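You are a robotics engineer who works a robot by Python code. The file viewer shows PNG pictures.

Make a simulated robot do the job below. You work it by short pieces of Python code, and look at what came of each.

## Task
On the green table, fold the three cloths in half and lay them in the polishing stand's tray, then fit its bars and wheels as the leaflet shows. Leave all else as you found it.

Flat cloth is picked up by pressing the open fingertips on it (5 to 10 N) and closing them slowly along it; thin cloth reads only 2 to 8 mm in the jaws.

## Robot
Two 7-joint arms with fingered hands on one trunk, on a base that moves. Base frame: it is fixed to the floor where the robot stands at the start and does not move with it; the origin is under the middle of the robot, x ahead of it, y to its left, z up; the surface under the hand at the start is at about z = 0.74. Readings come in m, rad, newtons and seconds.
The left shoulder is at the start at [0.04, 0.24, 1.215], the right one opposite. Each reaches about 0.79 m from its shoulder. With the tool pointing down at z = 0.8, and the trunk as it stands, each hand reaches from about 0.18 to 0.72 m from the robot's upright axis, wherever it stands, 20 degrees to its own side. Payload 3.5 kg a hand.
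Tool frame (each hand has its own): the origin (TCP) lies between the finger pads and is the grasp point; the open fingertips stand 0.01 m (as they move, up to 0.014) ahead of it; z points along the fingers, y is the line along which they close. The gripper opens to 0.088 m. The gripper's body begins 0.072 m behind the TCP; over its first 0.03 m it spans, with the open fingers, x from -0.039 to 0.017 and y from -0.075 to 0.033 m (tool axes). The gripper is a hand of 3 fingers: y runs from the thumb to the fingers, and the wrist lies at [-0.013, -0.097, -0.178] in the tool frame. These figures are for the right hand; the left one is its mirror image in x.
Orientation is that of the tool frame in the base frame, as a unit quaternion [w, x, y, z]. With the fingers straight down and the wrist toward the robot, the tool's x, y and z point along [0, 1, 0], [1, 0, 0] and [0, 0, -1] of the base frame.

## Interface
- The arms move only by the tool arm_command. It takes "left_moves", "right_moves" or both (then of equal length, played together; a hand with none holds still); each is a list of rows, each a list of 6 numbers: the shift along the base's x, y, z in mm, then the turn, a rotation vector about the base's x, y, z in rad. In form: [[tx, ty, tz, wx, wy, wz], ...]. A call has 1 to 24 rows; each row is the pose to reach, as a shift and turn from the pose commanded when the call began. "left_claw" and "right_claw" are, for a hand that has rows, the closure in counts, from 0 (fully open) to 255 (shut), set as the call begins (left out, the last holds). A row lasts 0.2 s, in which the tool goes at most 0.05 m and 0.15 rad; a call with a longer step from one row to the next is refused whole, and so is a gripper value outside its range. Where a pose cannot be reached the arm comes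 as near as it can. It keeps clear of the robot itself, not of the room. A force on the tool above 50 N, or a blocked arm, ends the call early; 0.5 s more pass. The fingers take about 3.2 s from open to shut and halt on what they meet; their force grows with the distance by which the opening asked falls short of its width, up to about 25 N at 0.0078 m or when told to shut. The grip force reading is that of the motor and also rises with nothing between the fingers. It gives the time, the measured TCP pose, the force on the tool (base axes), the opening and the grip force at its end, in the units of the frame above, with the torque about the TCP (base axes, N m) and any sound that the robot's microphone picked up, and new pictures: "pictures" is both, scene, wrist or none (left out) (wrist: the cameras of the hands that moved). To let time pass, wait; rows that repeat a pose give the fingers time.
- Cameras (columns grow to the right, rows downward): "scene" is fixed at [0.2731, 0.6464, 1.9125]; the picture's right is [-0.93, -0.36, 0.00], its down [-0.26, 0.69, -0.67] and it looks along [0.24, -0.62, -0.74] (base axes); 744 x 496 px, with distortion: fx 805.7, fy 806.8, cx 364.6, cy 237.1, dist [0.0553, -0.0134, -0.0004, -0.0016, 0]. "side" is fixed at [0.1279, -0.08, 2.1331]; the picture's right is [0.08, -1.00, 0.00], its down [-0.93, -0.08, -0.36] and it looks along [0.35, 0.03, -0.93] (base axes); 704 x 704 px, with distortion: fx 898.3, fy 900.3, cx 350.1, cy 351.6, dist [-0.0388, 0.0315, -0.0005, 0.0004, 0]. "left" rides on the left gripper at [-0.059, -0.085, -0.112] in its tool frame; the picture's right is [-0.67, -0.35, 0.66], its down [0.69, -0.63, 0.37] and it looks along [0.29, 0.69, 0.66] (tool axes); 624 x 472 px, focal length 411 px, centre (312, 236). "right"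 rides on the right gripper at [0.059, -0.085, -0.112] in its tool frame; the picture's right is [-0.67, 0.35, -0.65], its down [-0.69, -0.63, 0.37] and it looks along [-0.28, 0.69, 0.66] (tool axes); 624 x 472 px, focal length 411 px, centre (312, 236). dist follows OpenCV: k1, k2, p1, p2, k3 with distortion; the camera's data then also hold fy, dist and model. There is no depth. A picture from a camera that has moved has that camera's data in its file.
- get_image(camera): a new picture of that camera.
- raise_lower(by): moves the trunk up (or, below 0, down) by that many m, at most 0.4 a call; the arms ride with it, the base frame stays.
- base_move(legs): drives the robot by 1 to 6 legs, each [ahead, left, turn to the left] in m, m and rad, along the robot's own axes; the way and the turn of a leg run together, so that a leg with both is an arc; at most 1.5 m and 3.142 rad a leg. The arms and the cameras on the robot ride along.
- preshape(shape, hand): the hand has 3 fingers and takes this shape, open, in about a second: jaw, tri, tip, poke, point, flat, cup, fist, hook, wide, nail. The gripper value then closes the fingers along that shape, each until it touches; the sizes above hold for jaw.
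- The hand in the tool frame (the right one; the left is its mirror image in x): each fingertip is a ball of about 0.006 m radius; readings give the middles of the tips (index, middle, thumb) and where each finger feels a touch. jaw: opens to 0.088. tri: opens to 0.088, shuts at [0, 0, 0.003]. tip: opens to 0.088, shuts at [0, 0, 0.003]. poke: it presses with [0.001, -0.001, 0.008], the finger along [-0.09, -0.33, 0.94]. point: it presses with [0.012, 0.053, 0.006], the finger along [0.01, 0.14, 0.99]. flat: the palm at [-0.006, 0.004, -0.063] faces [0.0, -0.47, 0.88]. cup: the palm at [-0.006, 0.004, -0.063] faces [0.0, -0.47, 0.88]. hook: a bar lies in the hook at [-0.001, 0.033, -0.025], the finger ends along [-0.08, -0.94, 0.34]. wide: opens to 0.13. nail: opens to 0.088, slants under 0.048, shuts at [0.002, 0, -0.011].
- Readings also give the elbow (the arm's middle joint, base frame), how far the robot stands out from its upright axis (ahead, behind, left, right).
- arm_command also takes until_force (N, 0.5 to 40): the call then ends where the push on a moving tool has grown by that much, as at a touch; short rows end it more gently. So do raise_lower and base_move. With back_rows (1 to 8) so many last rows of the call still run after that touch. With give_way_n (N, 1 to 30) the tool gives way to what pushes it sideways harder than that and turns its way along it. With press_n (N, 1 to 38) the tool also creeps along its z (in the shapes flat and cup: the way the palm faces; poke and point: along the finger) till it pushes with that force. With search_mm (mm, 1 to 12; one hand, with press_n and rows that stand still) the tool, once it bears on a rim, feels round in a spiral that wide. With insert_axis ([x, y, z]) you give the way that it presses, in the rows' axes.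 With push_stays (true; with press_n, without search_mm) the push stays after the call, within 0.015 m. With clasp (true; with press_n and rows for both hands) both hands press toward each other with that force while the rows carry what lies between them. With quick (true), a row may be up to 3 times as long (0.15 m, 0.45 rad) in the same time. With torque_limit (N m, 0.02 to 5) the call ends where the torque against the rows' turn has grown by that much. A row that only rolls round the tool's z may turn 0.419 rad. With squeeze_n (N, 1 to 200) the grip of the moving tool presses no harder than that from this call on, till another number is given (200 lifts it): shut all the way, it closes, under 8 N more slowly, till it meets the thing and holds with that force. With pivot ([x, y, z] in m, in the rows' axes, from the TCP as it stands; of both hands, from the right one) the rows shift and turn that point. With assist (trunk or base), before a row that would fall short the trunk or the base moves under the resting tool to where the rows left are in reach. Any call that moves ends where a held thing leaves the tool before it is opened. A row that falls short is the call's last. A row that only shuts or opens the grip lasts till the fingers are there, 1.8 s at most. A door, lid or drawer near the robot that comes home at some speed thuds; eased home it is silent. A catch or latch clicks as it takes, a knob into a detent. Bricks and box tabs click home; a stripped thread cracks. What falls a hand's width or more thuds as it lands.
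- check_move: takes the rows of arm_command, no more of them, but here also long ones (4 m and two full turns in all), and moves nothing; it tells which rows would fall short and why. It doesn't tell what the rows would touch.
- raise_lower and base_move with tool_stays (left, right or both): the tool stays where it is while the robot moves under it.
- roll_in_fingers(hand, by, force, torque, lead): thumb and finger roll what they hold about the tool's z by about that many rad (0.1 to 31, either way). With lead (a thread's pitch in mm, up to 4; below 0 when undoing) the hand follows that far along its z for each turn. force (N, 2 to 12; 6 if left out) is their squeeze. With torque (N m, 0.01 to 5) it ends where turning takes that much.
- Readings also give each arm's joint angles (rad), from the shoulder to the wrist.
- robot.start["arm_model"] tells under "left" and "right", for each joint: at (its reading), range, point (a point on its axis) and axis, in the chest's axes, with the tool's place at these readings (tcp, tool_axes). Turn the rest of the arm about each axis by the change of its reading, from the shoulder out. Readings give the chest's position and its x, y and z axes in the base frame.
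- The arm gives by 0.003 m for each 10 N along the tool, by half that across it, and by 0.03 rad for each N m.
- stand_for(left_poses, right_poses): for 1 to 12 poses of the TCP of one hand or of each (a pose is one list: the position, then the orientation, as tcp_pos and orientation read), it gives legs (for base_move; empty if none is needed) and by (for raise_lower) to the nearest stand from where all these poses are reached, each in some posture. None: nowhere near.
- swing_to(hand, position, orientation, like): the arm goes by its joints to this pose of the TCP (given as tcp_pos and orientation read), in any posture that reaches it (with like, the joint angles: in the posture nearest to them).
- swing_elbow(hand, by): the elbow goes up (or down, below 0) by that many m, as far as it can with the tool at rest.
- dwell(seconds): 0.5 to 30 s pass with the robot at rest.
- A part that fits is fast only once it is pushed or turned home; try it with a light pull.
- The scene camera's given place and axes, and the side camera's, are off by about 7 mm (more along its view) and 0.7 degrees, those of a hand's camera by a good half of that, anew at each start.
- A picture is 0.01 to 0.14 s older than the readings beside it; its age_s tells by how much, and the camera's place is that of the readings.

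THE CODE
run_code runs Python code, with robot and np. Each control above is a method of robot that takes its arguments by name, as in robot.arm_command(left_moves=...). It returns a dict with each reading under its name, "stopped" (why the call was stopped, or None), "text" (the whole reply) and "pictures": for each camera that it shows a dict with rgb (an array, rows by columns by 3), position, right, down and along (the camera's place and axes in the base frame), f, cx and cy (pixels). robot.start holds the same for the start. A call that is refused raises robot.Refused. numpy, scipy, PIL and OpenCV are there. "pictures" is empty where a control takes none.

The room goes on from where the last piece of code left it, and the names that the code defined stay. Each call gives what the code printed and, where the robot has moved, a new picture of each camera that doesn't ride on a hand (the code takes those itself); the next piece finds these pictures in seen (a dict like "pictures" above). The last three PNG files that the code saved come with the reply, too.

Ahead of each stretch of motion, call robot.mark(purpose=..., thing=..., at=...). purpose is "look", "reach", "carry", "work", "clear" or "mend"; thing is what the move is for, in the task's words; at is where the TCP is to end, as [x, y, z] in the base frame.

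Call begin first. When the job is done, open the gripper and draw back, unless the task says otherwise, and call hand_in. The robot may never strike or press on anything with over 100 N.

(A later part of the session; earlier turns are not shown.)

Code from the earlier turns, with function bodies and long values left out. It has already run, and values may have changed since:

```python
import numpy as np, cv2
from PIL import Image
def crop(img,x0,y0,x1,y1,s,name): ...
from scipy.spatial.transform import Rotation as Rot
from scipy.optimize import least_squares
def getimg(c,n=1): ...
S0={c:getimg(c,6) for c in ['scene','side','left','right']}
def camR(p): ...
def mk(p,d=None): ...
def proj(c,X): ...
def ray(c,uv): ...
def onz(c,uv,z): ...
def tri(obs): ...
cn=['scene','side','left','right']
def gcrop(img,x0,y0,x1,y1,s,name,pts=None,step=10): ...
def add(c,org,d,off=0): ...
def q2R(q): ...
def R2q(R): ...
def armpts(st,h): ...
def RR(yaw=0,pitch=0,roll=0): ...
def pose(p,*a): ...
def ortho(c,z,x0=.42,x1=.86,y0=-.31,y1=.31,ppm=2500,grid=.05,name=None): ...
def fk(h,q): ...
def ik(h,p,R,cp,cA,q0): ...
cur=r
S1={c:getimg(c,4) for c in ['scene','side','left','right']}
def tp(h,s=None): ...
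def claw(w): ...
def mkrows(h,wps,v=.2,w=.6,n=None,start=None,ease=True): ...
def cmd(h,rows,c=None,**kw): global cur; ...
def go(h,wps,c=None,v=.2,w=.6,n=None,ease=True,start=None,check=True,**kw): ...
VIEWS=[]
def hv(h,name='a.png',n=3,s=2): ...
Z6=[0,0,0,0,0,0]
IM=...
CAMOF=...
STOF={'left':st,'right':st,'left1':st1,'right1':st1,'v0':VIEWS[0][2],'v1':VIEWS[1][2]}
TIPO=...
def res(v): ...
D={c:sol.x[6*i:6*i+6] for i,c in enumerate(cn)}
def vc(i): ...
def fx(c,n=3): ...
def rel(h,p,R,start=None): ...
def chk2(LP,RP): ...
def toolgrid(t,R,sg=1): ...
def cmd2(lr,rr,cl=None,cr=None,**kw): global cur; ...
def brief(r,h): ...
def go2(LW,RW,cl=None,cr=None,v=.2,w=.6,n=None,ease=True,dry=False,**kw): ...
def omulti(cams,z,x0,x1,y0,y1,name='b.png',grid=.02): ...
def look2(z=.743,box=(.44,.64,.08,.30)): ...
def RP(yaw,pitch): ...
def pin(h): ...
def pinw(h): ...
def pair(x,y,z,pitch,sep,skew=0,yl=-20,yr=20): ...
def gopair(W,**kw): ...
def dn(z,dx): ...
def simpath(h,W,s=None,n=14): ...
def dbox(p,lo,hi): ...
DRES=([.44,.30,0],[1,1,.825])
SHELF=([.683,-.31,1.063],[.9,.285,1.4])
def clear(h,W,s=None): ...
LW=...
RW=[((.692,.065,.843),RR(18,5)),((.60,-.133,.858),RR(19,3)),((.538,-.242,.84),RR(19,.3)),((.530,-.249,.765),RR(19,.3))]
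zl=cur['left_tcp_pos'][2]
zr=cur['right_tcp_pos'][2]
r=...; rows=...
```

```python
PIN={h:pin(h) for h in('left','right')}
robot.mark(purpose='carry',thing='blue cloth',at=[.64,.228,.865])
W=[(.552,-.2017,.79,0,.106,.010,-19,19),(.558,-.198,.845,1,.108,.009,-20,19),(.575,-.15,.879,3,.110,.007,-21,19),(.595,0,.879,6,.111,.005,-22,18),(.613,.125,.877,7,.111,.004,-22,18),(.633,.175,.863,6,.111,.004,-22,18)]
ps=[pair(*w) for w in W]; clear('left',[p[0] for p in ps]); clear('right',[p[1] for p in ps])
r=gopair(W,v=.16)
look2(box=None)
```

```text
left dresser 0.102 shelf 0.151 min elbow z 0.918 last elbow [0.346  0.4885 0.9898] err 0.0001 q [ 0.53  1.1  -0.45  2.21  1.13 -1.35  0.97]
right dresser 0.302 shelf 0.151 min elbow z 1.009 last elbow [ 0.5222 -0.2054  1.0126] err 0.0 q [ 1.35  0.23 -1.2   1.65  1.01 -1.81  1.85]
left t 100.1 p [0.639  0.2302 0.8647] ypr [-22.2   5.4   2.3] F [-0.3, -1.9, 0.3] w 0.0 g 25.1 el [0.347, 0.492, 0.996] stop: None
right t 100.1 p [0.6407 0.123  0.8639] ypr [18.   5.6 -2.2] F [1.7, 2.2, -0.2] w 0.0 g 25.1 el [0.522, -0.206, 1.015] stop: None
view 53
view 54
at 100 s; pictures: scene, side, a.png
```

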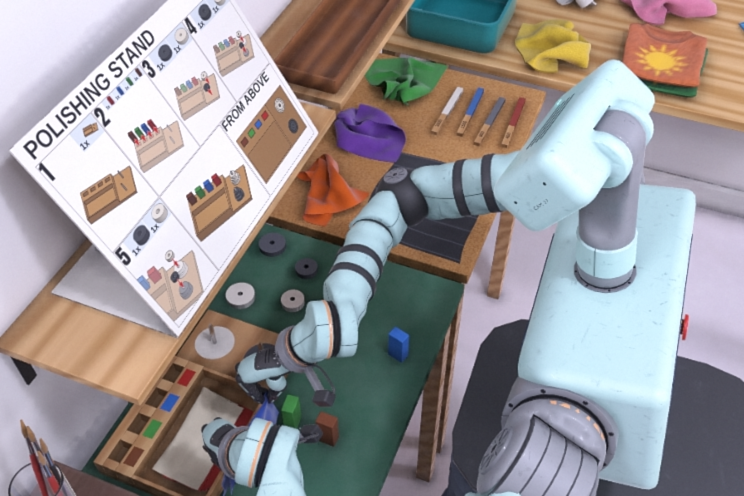

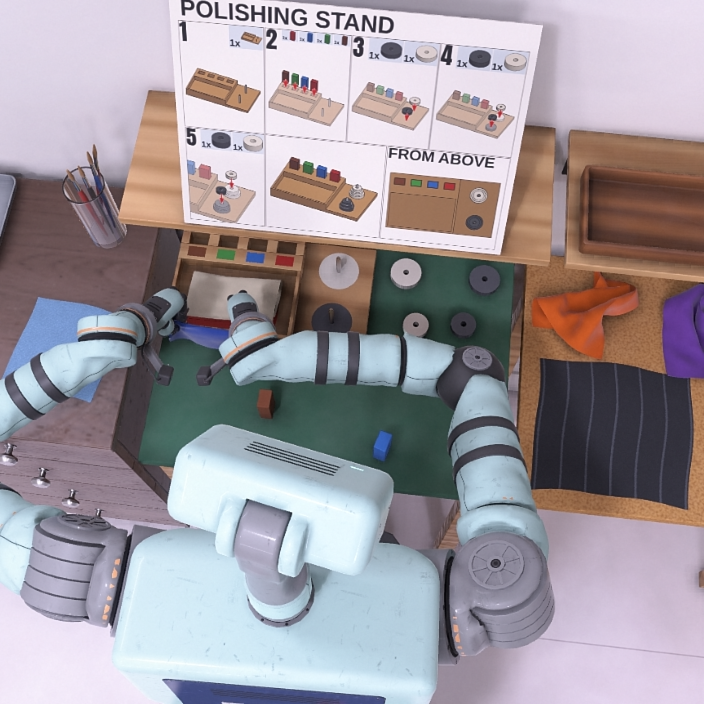

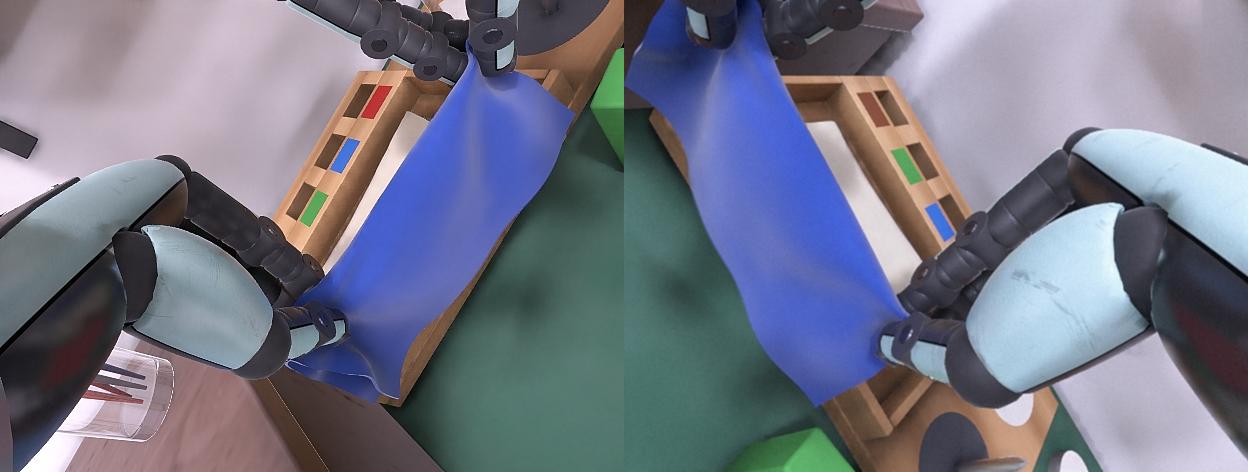

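```python
robot.mark(purpose='carry',thing='blue cloth',at=[.745,.215,.79])
r=gopair([(.648,.173,.822,4,.111,.004,-22,18),(.68,.166,.809,2,.111,.004,-22,18),(.712,.162,.802,0,.111,.004,-22,18),(.738,.160,.789,-4,.111,.004,-22,18)],v=.08)
look2(z=.768,box=(.63,.83,.05,.28))
```

```text
left t 103.8 p [0.7439 0.2135 0.7897] ypr [-22.2  -3.6  -1.6] F [2.2, 0.3, -2.8] w 0.0 g 25.0 el [0.427, 0.418, 0.968] stop: None
right t 103.8 p [0.7475 0.1075 0.7893] ypr [18.2 -3.5  1.6] F [-1.5, 0.9, 0.2] w 0.0 g 24.9 el [0.519, -0.18, 1.016] stop: None
view 55
view 56
at 104 s; pictures: scene, side, a.png, b.png
```

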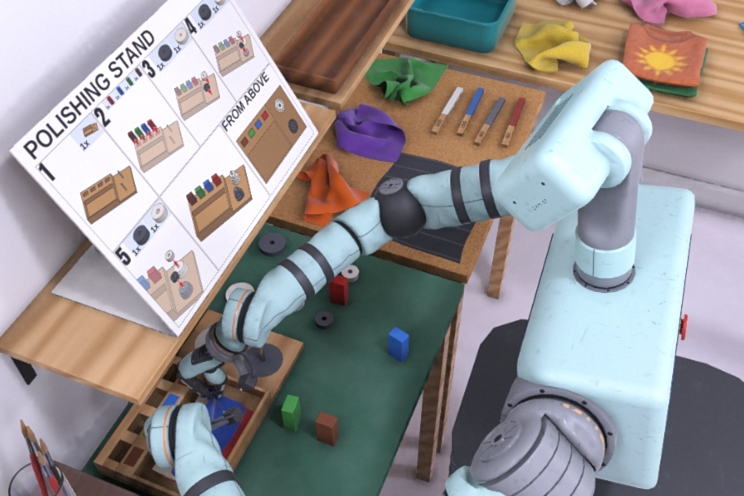

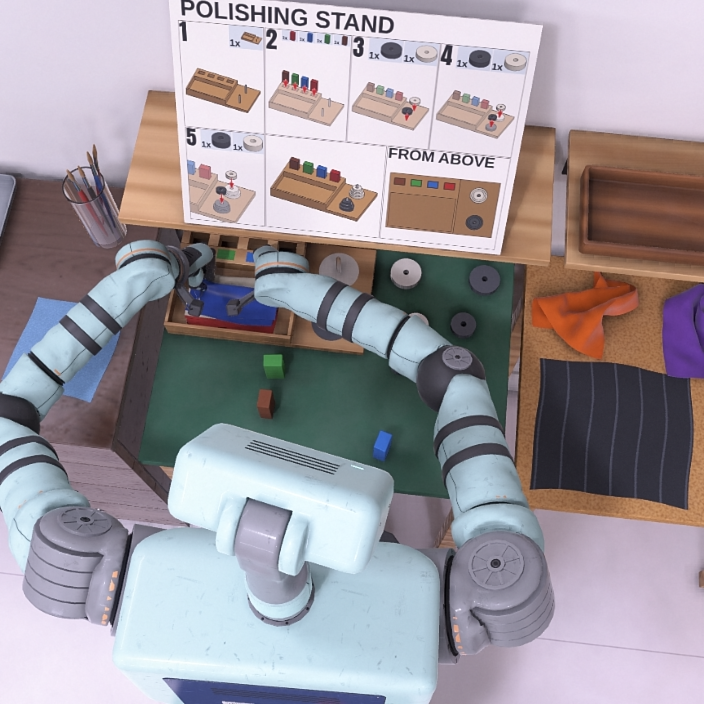

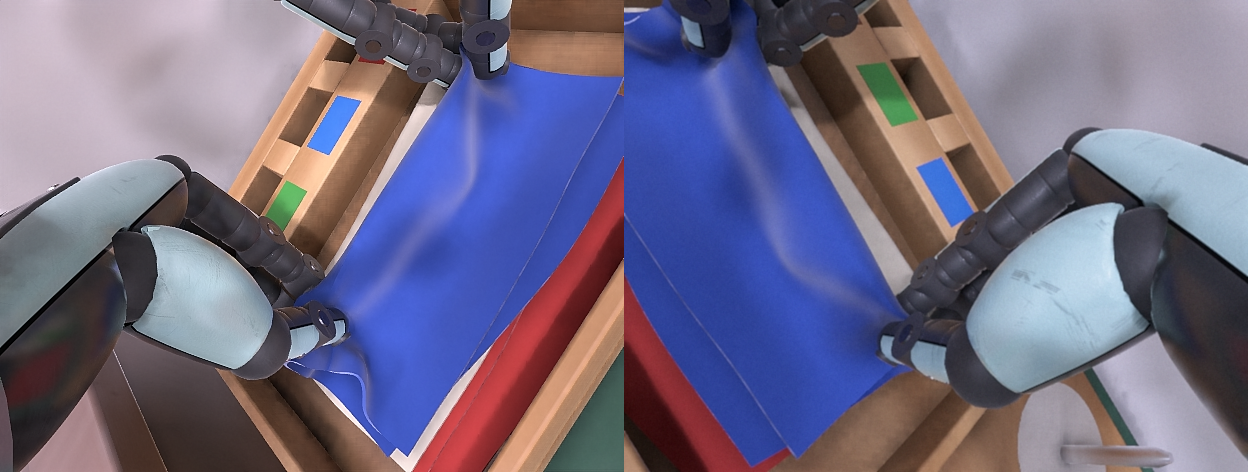

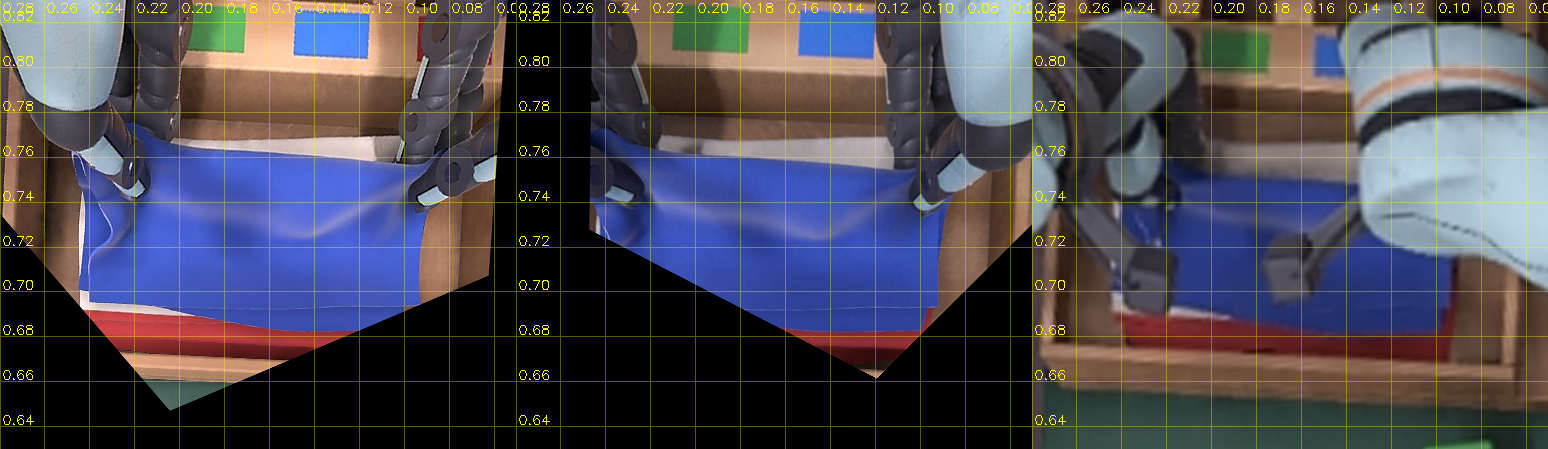

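```python
robot.mark(purpose='clear',thing='blue cloth',at=[.735,.213,.825])
rows=[[0,0,1,0,0,0],[0,0,2,0,0,0],[0,0,4,0,0,0],[0,0,7,0,0,0],[0,0,12,0,0,0],[-1,0,20,0,0,0],[-5,0,29,0,0,0],[-10,0,35,0,0,0]]
r=cmd2(rows,rows,cl=claw(.032),cr=claw(.032))
look2(z=.772,box=(.63,.83,.05,.28))
```

```text
left t 105.9 p [0.7339 0.2132 0.8253] ypr [-22.2  -3.6  -1.6] F [2.1, 0.8, -2.9] w 0.0322 g 0.0 el [0.427, 0.43, 0.983] stop: None
right t 105.9 p [0.7376 0.1077 0.8244] ypr [18.2 -3.5  1.6] F [1.0, -0.2, -3.1] w 0.0325 g 0.0 el [0.526, -0.191, 1.028] stop: None
view 57
view 58
at 106 s; pictures: scene, side, a.png, b.png
```

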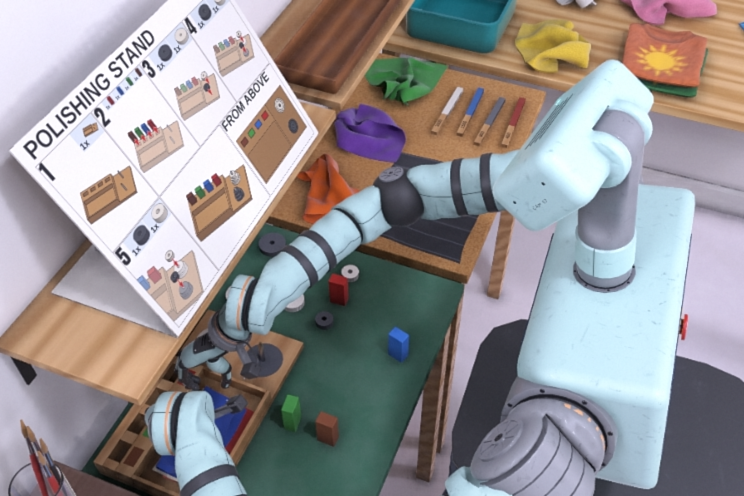

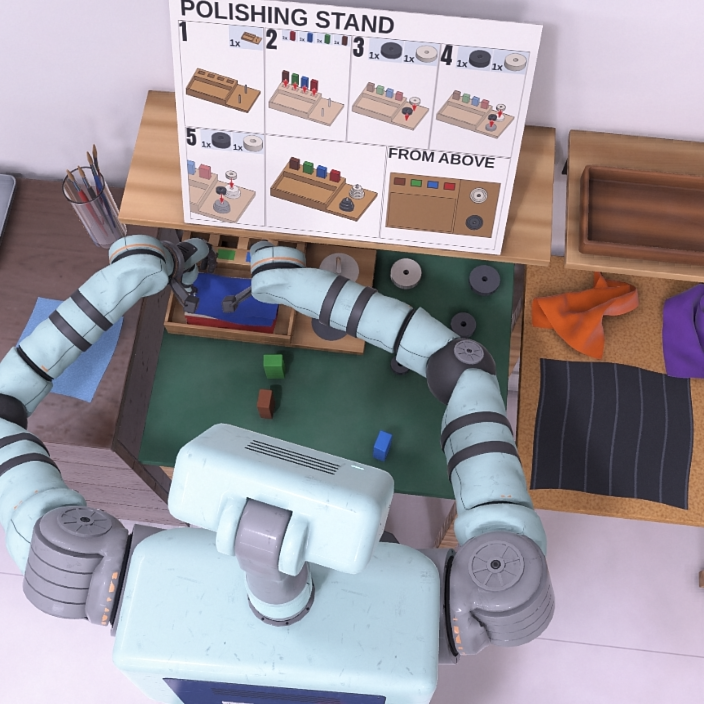

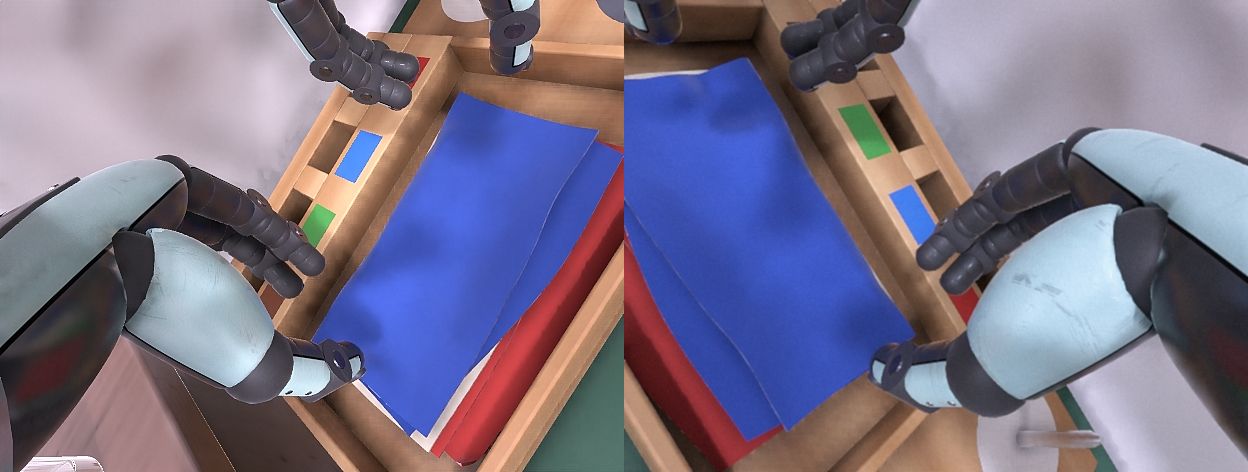

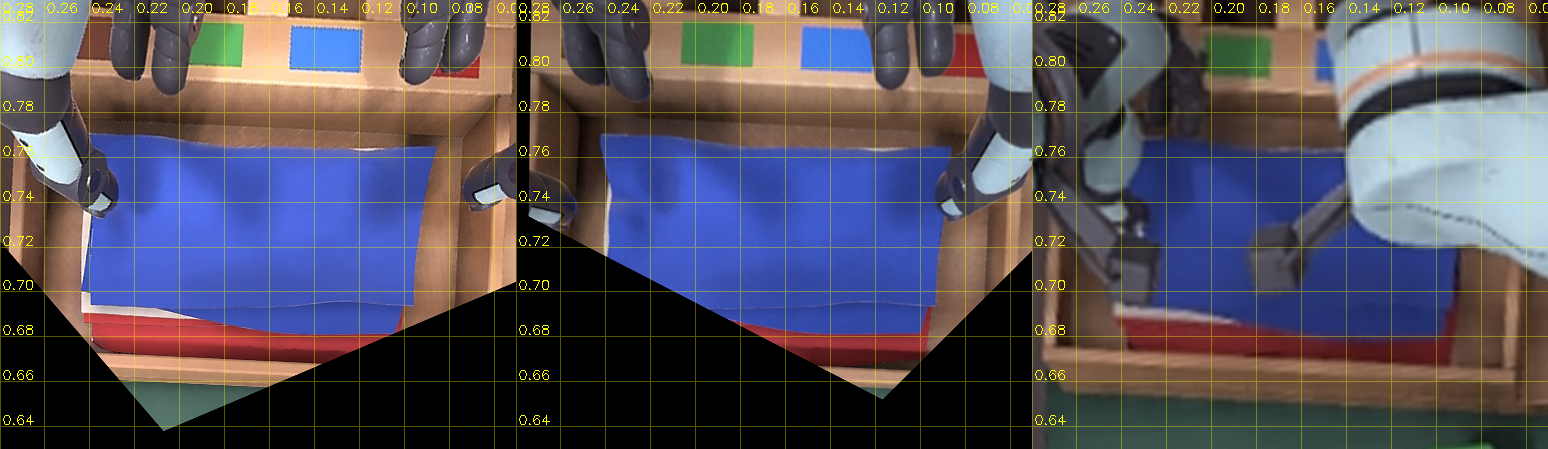

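```python
from scipy.ndimage import map_coordinates
def samp(img,uv):
    u=(uv[...,0]-.5).astype(np.float32); v=(uv[...,1]-.5).astype(np.float32); sh=u.shape
    return cv2.remap(img,u.reshape(-1,sh[-1]),v.reshape(-1,sh[-1]),cv2.INTER_CUBIC,borderMode=cv2.BORDER_REPLICATE).reshape(sh+(3,))
def findedge(c,Pt,Tg,Nout,Rr=4,off=2.5):
    img=c['rgb'].astype(np.float32); uv=proj(c,Pt); t=proj(c,Pt+Tg*1e-4)-uv; t/=np.linalg.norm(t,axis=1)[:,None]+1e-12
    n=np.c_[-t[:,1],t[:,0]]; sg=np.sign(((proj(c,Pt+Nout*1e-4)-uv)*n).sum(1)); n*=np.where(sg==0,1,sg)[:,None]
    s=np.arange(-Rr-off-1,Rr+off+1.01,.25)
    pr=sum(samp(img,uv[:,None]+s[None,:,None]*n[:,None]+k*t[:,None]) for k in(-1,0,1))/3
    g=np.zeros(pr.shape[:2]); g[:,3:-3]=np.linalg.norm(pr[:,6:]-pr[:,:-6],axis=2)
    gw=g*np.exp(-.5*(s/(1.5*Rr))**2)*(np.abs(s)<=Rr); i=gw.argmax(1); ar=np.arange(len(i))
    idx=i[:,None]+np.arange(-4,5); wg=np.maximum(g[ar[:,None],idx]-.6*g[ar,i][:,None],0); d=(wg*s[idx]).sum(1)/(wg.sum(1)+1e-9)
    k=int(off*4); H,W_=img.shape[:2]; dep=(Pt-c['t'])@c['R'][2]
    ok=(uv[:,0]>5)&(uv[:,0]<W_-5)&(uv[:,1]>5)&(uv[:,1]<H-5)&(np.abs(s[i])<Rr-.2)&(dep>.03)
    return uv+d[:,None]*n,n,g[ar,i],pr[ar,i-k],pr[ar,i+k],ok
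def iswood(c): return (c[:,0]>85)&(c[:,0]>c[:,1]*1.12)&(c[:,0]<c[:,1]*1.62)&(c[:,1]>c[:,2]*1.08)
def rectS(cx,cy,a,b,z,n=7):
    u=np.linspace(-.72,.72,n); o=np.ones(n); P_=[];T=[];N=[]
    for px,py,t,nn in[(o,u,(0,1,0),(1,0,0)),(-o,u,(0,1,0),(-1,0,0)),(u,o,(1,0,0),(0,1,0)),(u,-o,(1,0,0),(0,-1,0))]:
        P_.append(np.c_[cx+px*a/2,cy+py*b/2,z*o]);T.append(np.tile(t,(n,1)));N.append(np.tile(nn,(n,1)))
    return np.vstack(P_),np.vstack(T).astype(float),np.vstack(N).astype(float)
def circS(cx,cy,r,z,n=40):
    a=np.arange(n)/n*2*np.pi; N=np.c_[np.cos(a),np.sin(a),0*a]; return np.array([cx,cy,z])+r*N,np.c_[-N[:,1],N[:,0],0*a],N
# stand frame: origin = middle of the slot row
G0=dict(pitch=.05,sa=.0215,sb=.0328,zs=.7803,px=-.0245,pa=.017,pb=.030,wx=-.021,wy=-.1662,dx=-.1145,dy=-.1662,rd=.034,zp=.757)
def Rz(a): return np.array([[np.cos(a),-np.sin(a),0],[np.sin(a),np.cos(a),0],[0,0,1]])
def standS(G,ps):
    L=[rectS(0,(1.5-i)*G['pitch'],G['sa'],G['sb'],G['zs']) for i in range(4)]+[rectS(G['px'],(1.5-i)*G['pitch'],G['pa'],G['pb'],G['zs']+.0003) for i in range(4)]+[circS(G['wx'],G['wy'],G['rd'],G['zp']),circS(G['dx'],G['dy'],G['rd'],G['zp'])]
    kind=np.concatenate([[k]*len(l[0]) for k,l in enumerate(L)]); R=Rz(ps[2])
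    return np.vstack([l[0] for l in L])@R.T+[ps[0],ps[1],0],np.vstack([l[1] for l in L])@R.T,np.vstack([l[2] for l in L])@R.T,kind
def standOK(kind,g,ci,co):
    r,gg,b=ci.T; ins=np.select([kind<4,kind==4,kind==5,kind==6,kind==7,kind==8,kind==9],[(ci.sum(1)<.85*co.sum(1))&(r>b*1.15),(r>gg*1.45),(gg>r*1.3),(b>r*1.5),(r>gg*2),(b>150)&(np.abs(r-b)<35),(b>r)&(b>55)])
    return ins&iswood(co)&(g>18)
S2={c:getimg(c,6) for c in('scene','side')}
FV=[('scene',S0['scene'],0),('side',S0['side'],0),('scene',S2['scene'],1),('side',S2['side'],1),('left',S0['left'],0),('left',S1['left'],0)]
FV+=[(VIEWS[i][0],VIEWS[i][1],0) for i in(0,1,11,12,27,28)]+[(VIEWS[i][0],VIEWS[i][1],1) for i in(35,36,37,38,41,42,43,44,45,46,47,48,53,54,55,56,57,58)]
G=dict(G0); PS=[np.array([.8208,.1614,np.radians(-2.3)]),np.array([.824,.1615,np.radians(-2.55)])]; gk=list(G0); DV=np.zeros((len(FV),6))
def ballS(h,s,i):
    t,R=tp(h,s); return t+R@np.array(s[h+'_fingertips'][i])
def fitstand(Rr):
    global G,PS,D,DV
    M=[]
    for j,(h,p,e) in enumerate(FV):
        c=mk(p,D[h]+DV[j]); Pt,T,N,kind=standS(G,PS[e]); q,n,g,ci,co,ok=findedge(c,Pt,T,N,Rr if h in('left','right') else min(Rr,2),2.5 if h in('left','right') else 2); ok&=standOK(kind,g,ci,co); M.append((ok,q[ok],n[ok]))
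    hv_=[j for j,f in enumerate(FV) if f[0] in('left','right')]
    def unpack(v):
        D_={c:v[6*i:6*i+6] for i,c in enumerate(cn)}; G_=dict(zip(gk,v[24:24+len(gk)])); k=24+len(gk); PS_=[v[k:k+3],v[k+3:k+6]]; DV_=np.zeros((len(FV),6)); DV_[hv_]=v[k+6:].reshape(-1,6); return D_,G_,PS_,DV_
    def res(v):
        D_,G_,PS_,DV_=unpack(v); S=[standS(G_,ps)[0] for ps in PS_]; r=[]
        for j,(h,p,e) in enumerate(FV):
            ok,q,n=M[j]; x=((proj(mk(p,D_[h]+DV_[j]),S[e][ok])-q)*n).sum(1); r.append(np.sign(x)*np.sqrt(np.log1p((x/.6)**2))*.6/.9)
        for c in cn:
            s=1 if c in('scene','side') else .55
            r.append(D_[c][:3]/(np.array([.004,.004,.007])*s)); r.append(D_[c][3:]/(.007*s))
        r.append((DV_[hv_]/np.array([.0004]*3+[.002]*3)).ravel())
        for c,i,uv in TIPO:
            h=CAMOF[c]; r.append((proj(mk(IM[c],D_[h]),ballS(h,STOF[c],i))-np.array(uv)/2)/1.3)
        for c in('scene','side','left','right','left1','right1'):
            pass
        return np.concatenate(r)
    v0=np.r_[np.concatenate([D[c] for c in cn]),[G[k] for k in gk],PS[0],PS[1],DV[hv_].ravel()]
    sol=least_squares(res,v0,x_scale=.001,max_nfev=8); D,G,PS,DV=unpack(sol.x); print(Rr,[int(m[0].sum()) for m in M],round(sol.cost,1)); return M,sol
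import time; t0=time.time()
for Rr in(6,3): M,sol=fitstand(Rr)
print(time.time()-t0)
for c in cn: print(c,D[c])
print({k:round(v,4) for k,v in G.items()},PS,np.degrees([PS[0][2],PS[1][2]]),np.abs(DV).max(0))
def overlay(c,Pt,box,s,name=None):
    im=gcrop(c['rgb'],*box,s,None)
    for p in proj(c,Pt): cv2.circle(im,(int((p[0]-box[0])*s),int((p[1]-box[1])*s)),1,(255,255,0),-1)
    if name: Image.fromarray(im).save(name)
    return im
Image.fromarray(np.hstack([overlay(mk(FV[j][1],D[FV[j][0]]+DV[j]),standS(G,PS[FV[j][2]])[0],b,3) for j,b in((5,(280,0,560,260)),(-1,(170,0,420,260)))])).save('a.png')
```

```text
Traceback (most recent call last):
  File "code51", line 65, in <module>
    for Rr in(6,3): M,sol=fitstand(Rr)
                          ~~~~~~~~^^^^
  File "code51", line 45, in fitstand
    c=mk(p,D[h]+DV[j]); Pt,T,N,kind=standS(G,PS[e]); q,n,g,ci,co,ok=findedge(c,Pt,T,N,Rr if h in('left','right') else min(Rr,2),2.5 if h in('left','right') else 2); ok&=standOK(kind,g,ci,co); M.append((ok,q[ok],n[ok]))
                                                                                                                                                                     ^^^^^^^^^^^^^^^^^^^^^^^^^
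numpy._core._exceptions._UFuncOutputCastingError: Cannot cast ufunc 'bitwise_and' output from dtype('int64') to dtype('bool') with casting rule 'same_kind'
at 106 s; pictures: none, as the robot has not moved
```

```python
_sOK=standOK
def standOK(kind,g,ci,co): return _sOK(kind,g,ci,co).astype(bool)
t0=time.time()
for Rr in(6,3): M,sol=fitstand(Rr)
print(time.time()-t0)
for c in cn: print(c,D[c])
print({k:round(float(v),4) for k,v in G.items()},PS,np.degrees([PS[0][2],PS[1][2]]),np.abs(DV).max(0))
def overlay(c,Pt,box,s,name=None):
    im=gcrop(c['rgb'],*box,s,None)
    for p in proj(c,Pt): cv2.circle(im,(int((p[0]-box[0])*s),int((p[1]-box[1])*s)),1,(255,255,0),-1)
    if name: Image.fromarray(im).save(name)
    return im
Image.fromarray(np.hstack([overlay(mk(FV[j][1],D[FV[j][0]]+DV[j]),standS(G,PS[FV[j][2]])[0],b,3) for j,b in((5,(280,0,560,260)),(-1,(170,0,420,260)))])).save('a.png')
```

```text
6 [276, 258, 133, 99, 210, 171, 137, 127, 142, 104, 178, 135, 169, 148, 35, 71, 38, 71, 153, 150, 105, 134, 113, 119, 154, 154, 109, 126, 107, 119] 168.2
3 [259, 255, 128, 100, 215, 171, 136, 125, 143, 115, 180, 138, 179, 167, 35, 71, 38, 71, 156, 154, 105, 133, 123, 117, 151, 159, 107, 125, 116, 122] 141.5
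12.06275224685669
scene [ 0.0008  0.0013 -0.0089  0.0015 -0.0023 -0.011 ]
side [-0.0007 -0.001   0.0002 -0.0014  0.0009 -0.0078]
left [ 0.0035  0.0022 -0.0066  0.      0.0036 -0.0022]
right [-0.0002  0.0045  0.0082 -0.      0.0048 -0.0052]
{'pitch': 0.0499, 'sa': 0.0221, 'sb': 0.0327, 'zs': 0.7808, 'px': -0.0244, 'pa': 0.0182, 'pb': 0.0299, 'wx': -0.0205, 'wy': -0.1659, 'dx': -0.1146, 'dy': -0.1657, 'rd': 0.034, 'zp': 0.7572} [array([ 0.8207,  0.1616, -0.0375]), array([ 0.8245,  0.1611, -0.0454])] [-2.1493 -2.5987] [0.0002 0.0002 0.0003 0.0009 0.001  0.0006]
at 106 s; pictures: a.png
```

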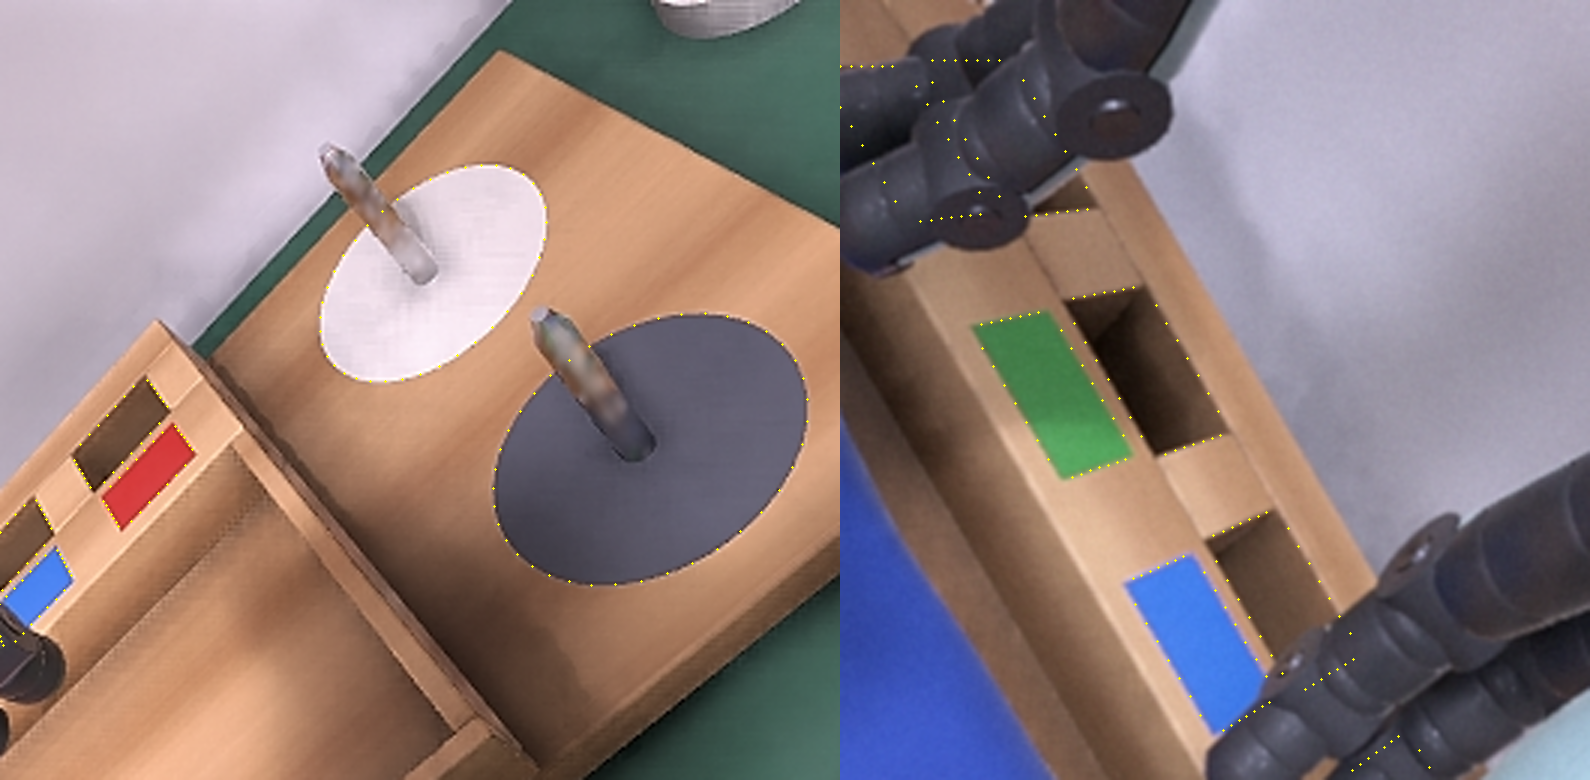

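```python
COL={'green':lambda c:(c[:,1]>c[:,0]*1.35)&(c[:,1]>c[:,2]*1.42),'red':lambda c:(c[:,0]>c[:,1]*2.2)&(c[:,0]>60),'blue':lambda c:(c[:,2]>c[:,0]*1.8)&(c[:,2]>c[:,1]*1.3)&(c[:,2]>70),'brown':lambda c:(c[:,0]>c[:,1]*1.5)&(c[:,0]<c[:,1]*2.3)&(c[:,1]>c[:,2]*1.0)&(c[:,0]>50)}
def boxS(ctr,R,dims,cam=None,n=9,sel=None,bev=.0012):
    h=np.array(dims)/2; P_=[];T=[];N=[];S=[]; u=np.linspace(-.8,.8,n); k=0
    cl=R.T@(cam-ctr) if cam is not None else None
    for a in range(3):
        b,c_=(a+1)%3,(a+2)%3
        for sb in(-1,1):
            for sc in(-1,1):
                if sel is None: use=(sb*cl[b]>h[b])!=(sc*cl[c_]>h[c_])
                else: use=k in sel
                if use:
                    p=np.zeros((n,3)); p[:,a]=u*h[a]; p[:,b]=sb*(h[b]-bev*.3); p[:,c_]=sc*(h[c_]-bev*.3); t=np.zeros(3); t[a]=1; nn=np.zeros(3); nn[b]=sb*h[b]; nn[c_]=sc*h[c_]
                    P_.append(p);T.append(np.tile(t,(n,1)));N.append(np.tile(nn/np.linalg.norm(nn),(n,1)));S.append(k)
                k+=1
    return np.vstack(P_)@R.T+ctr,np.vstack(T)@R.T,np.vstack(N)@R.T,S
def rob(x,s=.6): return np.sign(x)*np.sqrt(np.log1p((x/s)**2))*.7
def fitbox(col,cams,model,v0,prior,Rs=(7,4,2.5),verbose=True):
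    v=np.array(v0,float)
    for Rr in Rs:
        M=[]
        for c in cams:
            fixed=c['K'][0,0]>600; Pt,T,N,S=boxS(*model(v),cam=c['t']); q,n,g,ci,co,ok=findedge(c,Pt,T,N,min(Rr,2.5) if fixed else Rr,2 if fixed else 3)
            ok&=COL[col](ci)&~COL[col](co)&(g>10)
            if 'mask' in c: ok&=~c['mask'][np.clip(q[:,1].astype(int),0,471),np.clip(q[:,0].astype(int),0,623)]
            M.append((S,ok,q[ok],n[ok]))
        def res(v): return np.concatenate([rob(((proj(c,boxS(*model(v),sel=S)[0][ok])-q)*n).sum(1)) for c,(S,ok,q,n) in zip(cams,M)]+[prior(v)])
        sol=least_squares(res,v,x_scale=.001); v=sol.x
    sd=np.sqrt(np.diag(np.linalg.inv(sol.jac.T@sol.jac+1e-9*np.eye(len(v)))))
    if verbose: print(col,[int(m[1].sum()) for m in M],'cost',round(sol.cost,1),v,'sd',sd)
    return v
fc=lambda S_,c: mk(S_[c],D[c])
BV={'green':[fc(S0,'left'),fc(S1,'left'),vc(0),vc(1),vc(27),vc(28),vc(41)],'brown':[fc(S0,'left'),fc(S1,'left'),vc(0),vc(37),vc(22),vc(16)],'blue':[vc(38),vc(37),vc(49)],'red':[fc(S0,'right'),fc(S1,'right'),vc(50),vc(52),vc(49),vc(42)]}
B0={'green':(.6104,.0854,5),'brown':(.5463,.0918,-92.5),'blue':(.491,-.0965,-106),'red':(.630,-.172,-91)}
BAR={}
for col in B0:
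    cams=BV[col]+[fc(S2,'side'),fc(S2,'scene'),fc(S0,'side')]
    v0=[B0[col][0],B0[col][1],np.radians(B0[col][2]),.02,.03,.7405,.8025]
    v=fitbox(col,cams,lambda v:(np.array([v[0],v[1],(v[5]+v[6])/2]),Rz(v[2]),(v[3],v[4],v[6]-v[5])),v0,lambda v:(v-v0)/np.array([.01,.01,.1,.001,.001,.001,.001]))
    BAR[col]=v; print('  yaw',np.degrees(v[2]))
def slot(i,ps=None):
    ps=PS[1] if ps is None else ps; return np.array([ps[0],ps[1],0])+Rz(ps[2])@[0,(1.5-i)*G['pitch'],G['zs']]
SI={'brown':0,'green':1,'blue':2,'red':3}
for col in B0:
    v=BAR[col]; r=robot.stand_for(left_poses=[pose((v[0],v[1],.78),np.degrees(v[2]),6),pose(slot(SI[col])+[0,0,.047],-2.6,6),pose(slot(SI[col])+[0,0,.016],-2.6,6)]); print(col,slot(SI[col]),r['text'].replace('\n',' '))
```

```text
green [50, 53, 45, 26, 40, 36, 20, 42, 52, 34] cost 45.9 [0.6113 0.0854 0.0861 0.0194 0.03   0.7411 0.8024] sd [0.0001 0.     0.0061 0.0002 0.0001 0.0002 0.0001]
  yaw 4.931733146252945
brown [53, 32, 22, 23, 30, 21, 37, 34, 46] cost 32.1 [ 0.5473  0.0917 -1.6188  0.0201  0.029   0.7407  0.8027] sd [0.0001 0.0001 0.0057 0.0001 0.0002 0.0003 0.0001]
  yaw -92.75274584522917
blue [8, 7, 13, 44, 54, 45] cost 11.8 [ 0.4929 -0.0964 -1.8784  0.0194  0.0293  0.7409  0.8028] sd [0.0002 0.0001 0.0128 0.0003 0.0003 0.0003 0.0003]
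  yaw -107.62461683890939
red [54, 39, 54, 30, 29, 28, 0, 39, 54] cost 33.8 [ 0.6321 -0.1724 -1.5593  0.0197  0.0293  0.741   0.8026] sd [0.0001 0.0001 0.005  0.0001 0.0002 0.0001 0.0001]
  yaw -89.3437289686959
green [0.8256 0.1861 0.7808] legs: [[0.075, 0.0, 0.0]] by: 0.0
brown [0.8279 0.2359 0.7808] legs: [] by: -0.1
blue [0.8233 0.1362 0.7808] legs: [] by: -0.1
red [0.8211 0.0863 0.7808] legs: [] by: -0.2
at 106 s; pictures: scene, side
```

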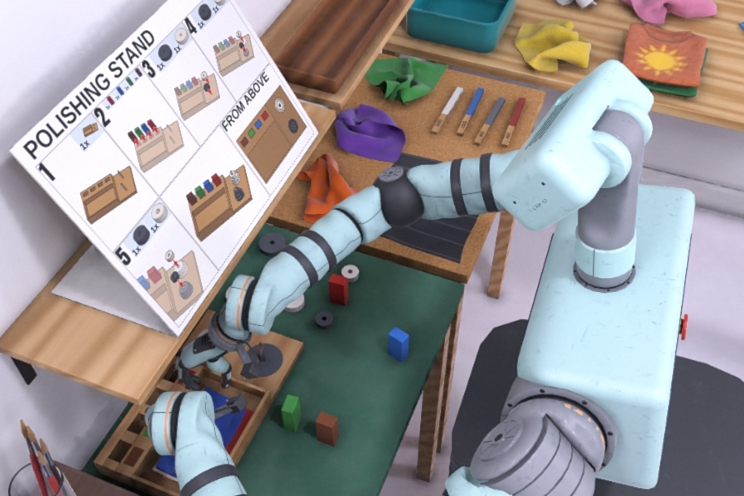

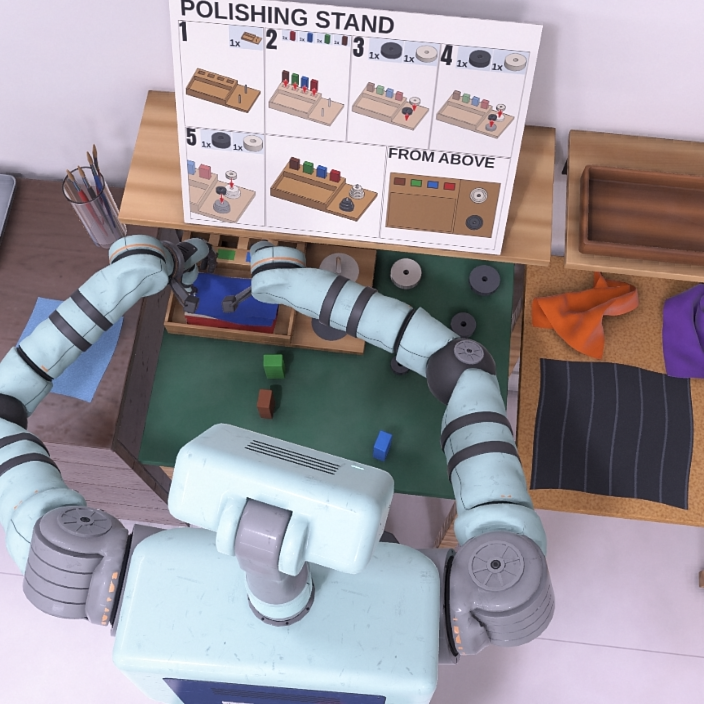

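```python
for col in B0:
    v=BAR[col]; yw=np.degrees(v[2]); s_=slot(SI[col])
    W=[((.66,.15,.85),RR(-20,6)),((v[0],v[1],.85),RR(yw,6)),((v[0],v[1],.78),RR(yw,6)),((v[0]-.02,v[1],.85),RR(yw,6)),((.70,s_[1],.85),RR(-2.6,10)),(s_+[0,0,.047],RR(-2.6,6)),(s_+[0,0,.016],RR(-2.6,6))]
    print(col,robot.check_move(left_moves=[rel('left',*a) for a in W])['text'].split('\nleft fingertips')[0]); 
    o=simpath('left',W,n=40); seg=lambda a,b:[a+(b-a)*t for t in np.linspace(0,1,7)]
    print('  dresser',min(dbox(p,*DRES) for el,w,_,_ in o for p in seg(el,w)).round(3),'shelf',min(dbox(p,*SHELF) for el,w,_,_ in o for p in seg(el,w)).round(3),o[-1][0],o[-1][3].round(2),max(e for _,_,e,_ in o))
```

```text
green every row is in reach
  dresser 0.066 shelf 0.058 [0.4723 0.3633 0.9688] [ 0.99  0.65 -0.75  1.34  0.83 -1.2   1.09] 0.00019714196125069839
brown every row is in reach
  dresser 0.132 shelf 0.058 [0.4572 0.3834 0.9644] [ 0.92  0.7  -0.64  1.33  0.87 -1.15  0.93] 0.00019036814291144318
blue left hand would fall short: row 6, 7 (row 6: the arm would meet the other arm; short by 0.124 m and 0.07 rad; another posture of the arm reaches the last pose; with assist the robot looks for a place from which the rows are in reach)
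  dresser 0.104 shelf 0.058 [0.4813 0.3292 0.9591] [ 1.01  0.53 -0.75  1.31  0.76 -1.28  1.16] 0.00015198361620378273
red left hand would fall short: row 2, 3, 4, 5, 6, 7 (row 2: the arm would meet the other arm; short by 0.237 m and 0.873 rad; the last pose is in reach with the trunk moved by -0.1 m; with assist the robot looks for a place from which the rows are in reach)
  dresser 0.099 shelf 0.059 [0.4939 0.2971 0.9636] [ 1.07  0.44 -0.82  1.26  0.73 -1.31  1.25] 0.0001984192853256608
at 106 s; pictures: scene, side
```

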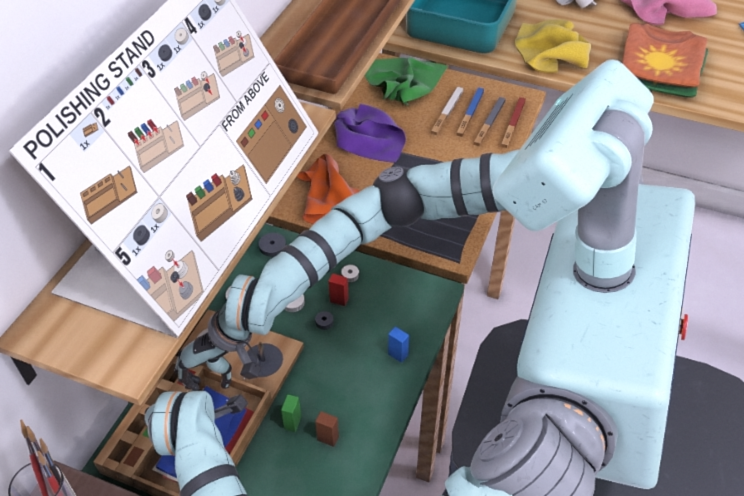

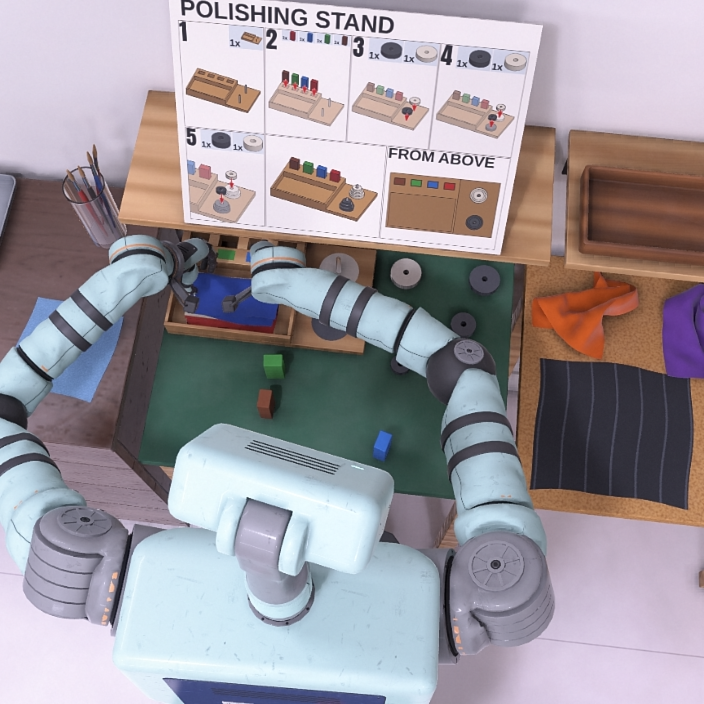

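```python
def barpose(col,z):
    v=BAR[col]; R=RR(np.degrees(v[2]),6); return np.array([v[0],v[1],z])-R@[.001,0,.0025],R
p_,R_=barpose('green',.820)
robot.mark(purpose='reach',thing='green bar',at=[float(x) for x in barpose('green',.779)[0]])
LW=[((.70,.20,.835),RR(-17,4)),((.635,.12,.838),RR(-2,6)),(p_,R_)]
RW=[((.695,.03,.842),RR(18,5)),((.66,-.15,.858),RR(16,3)),((.66,-.33,.86),RR(12,0))]
clear('left',LW);clear('right',RW)
r=go2(LW,RW,cl=claw(.036),cr=claw(.066),v=.2)
p=hv('left'); print(r['left_fingertips'])
def refit(col,cams):
    v0=BAR[col].copy(); v0[3:]=[.0196,.0295,.741,.8026]
    v=fitbox(col,cams,lambda v:(np.array([v[0],v[1],(v[5]+v[6])/2]),Rz(v[2]),(v[3],v[4],v[6]-v[5])),v0,lambda v:(v-v0)/np.array([.005,.005,.05,.0002,.0002,.0004,.0004])); print(np.degrees(v[2])); return v
v=refit('green',[vc(-1)])
```

```text
left dresser 0.069 shelf 0.064 min elbow z 0.88 last elbow [0.3988 0.3347 0.88  ] err 0.0 q [ 0.66  0.46 -0.79  2.16  0.79 -2.21  1.89]
right dresser 0.313 shelf 0.069 min elbow z 1.015 last elbow [ 0.3459 -0.519   1.1316] err 0.0 q [ 0.92  1.56 -1.04  2.02  1.24 -0.84  1.  ]
left t 109.8 p [0.6105 0.0832 0.8225] ypr [5.3 5.9 0.2] F [2.1, -0.6, -1.0] w 0.0348 g 0.0 el [0.396, 0.332, 0.88] stop: None
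right t 109.8 p [ 0.6589 -0.3311  0.86  ] ypr [12.1 -0.1  0.2] F [-0.4, 0.6, -1.8] w 0.0658 g 0.1 el [0.343, -0.522, 1.131] stop: None
view 59
[[-0.0044, 0.0237, 0.0039], [0.0091, 0.0232, 0.0035], [0.0004, -0.0242, 0.0018]]
green [46] cost 2.3 [0.6108 0.085  0.0711 0.0196 0.0296 0.7409 0.8027] sd [0.0002 0.0002 0.0133 0.0002 0.0002 0.0004 0.0003]
4.0760093504242025
at 110 s; pictures: scene, side, a.png
```

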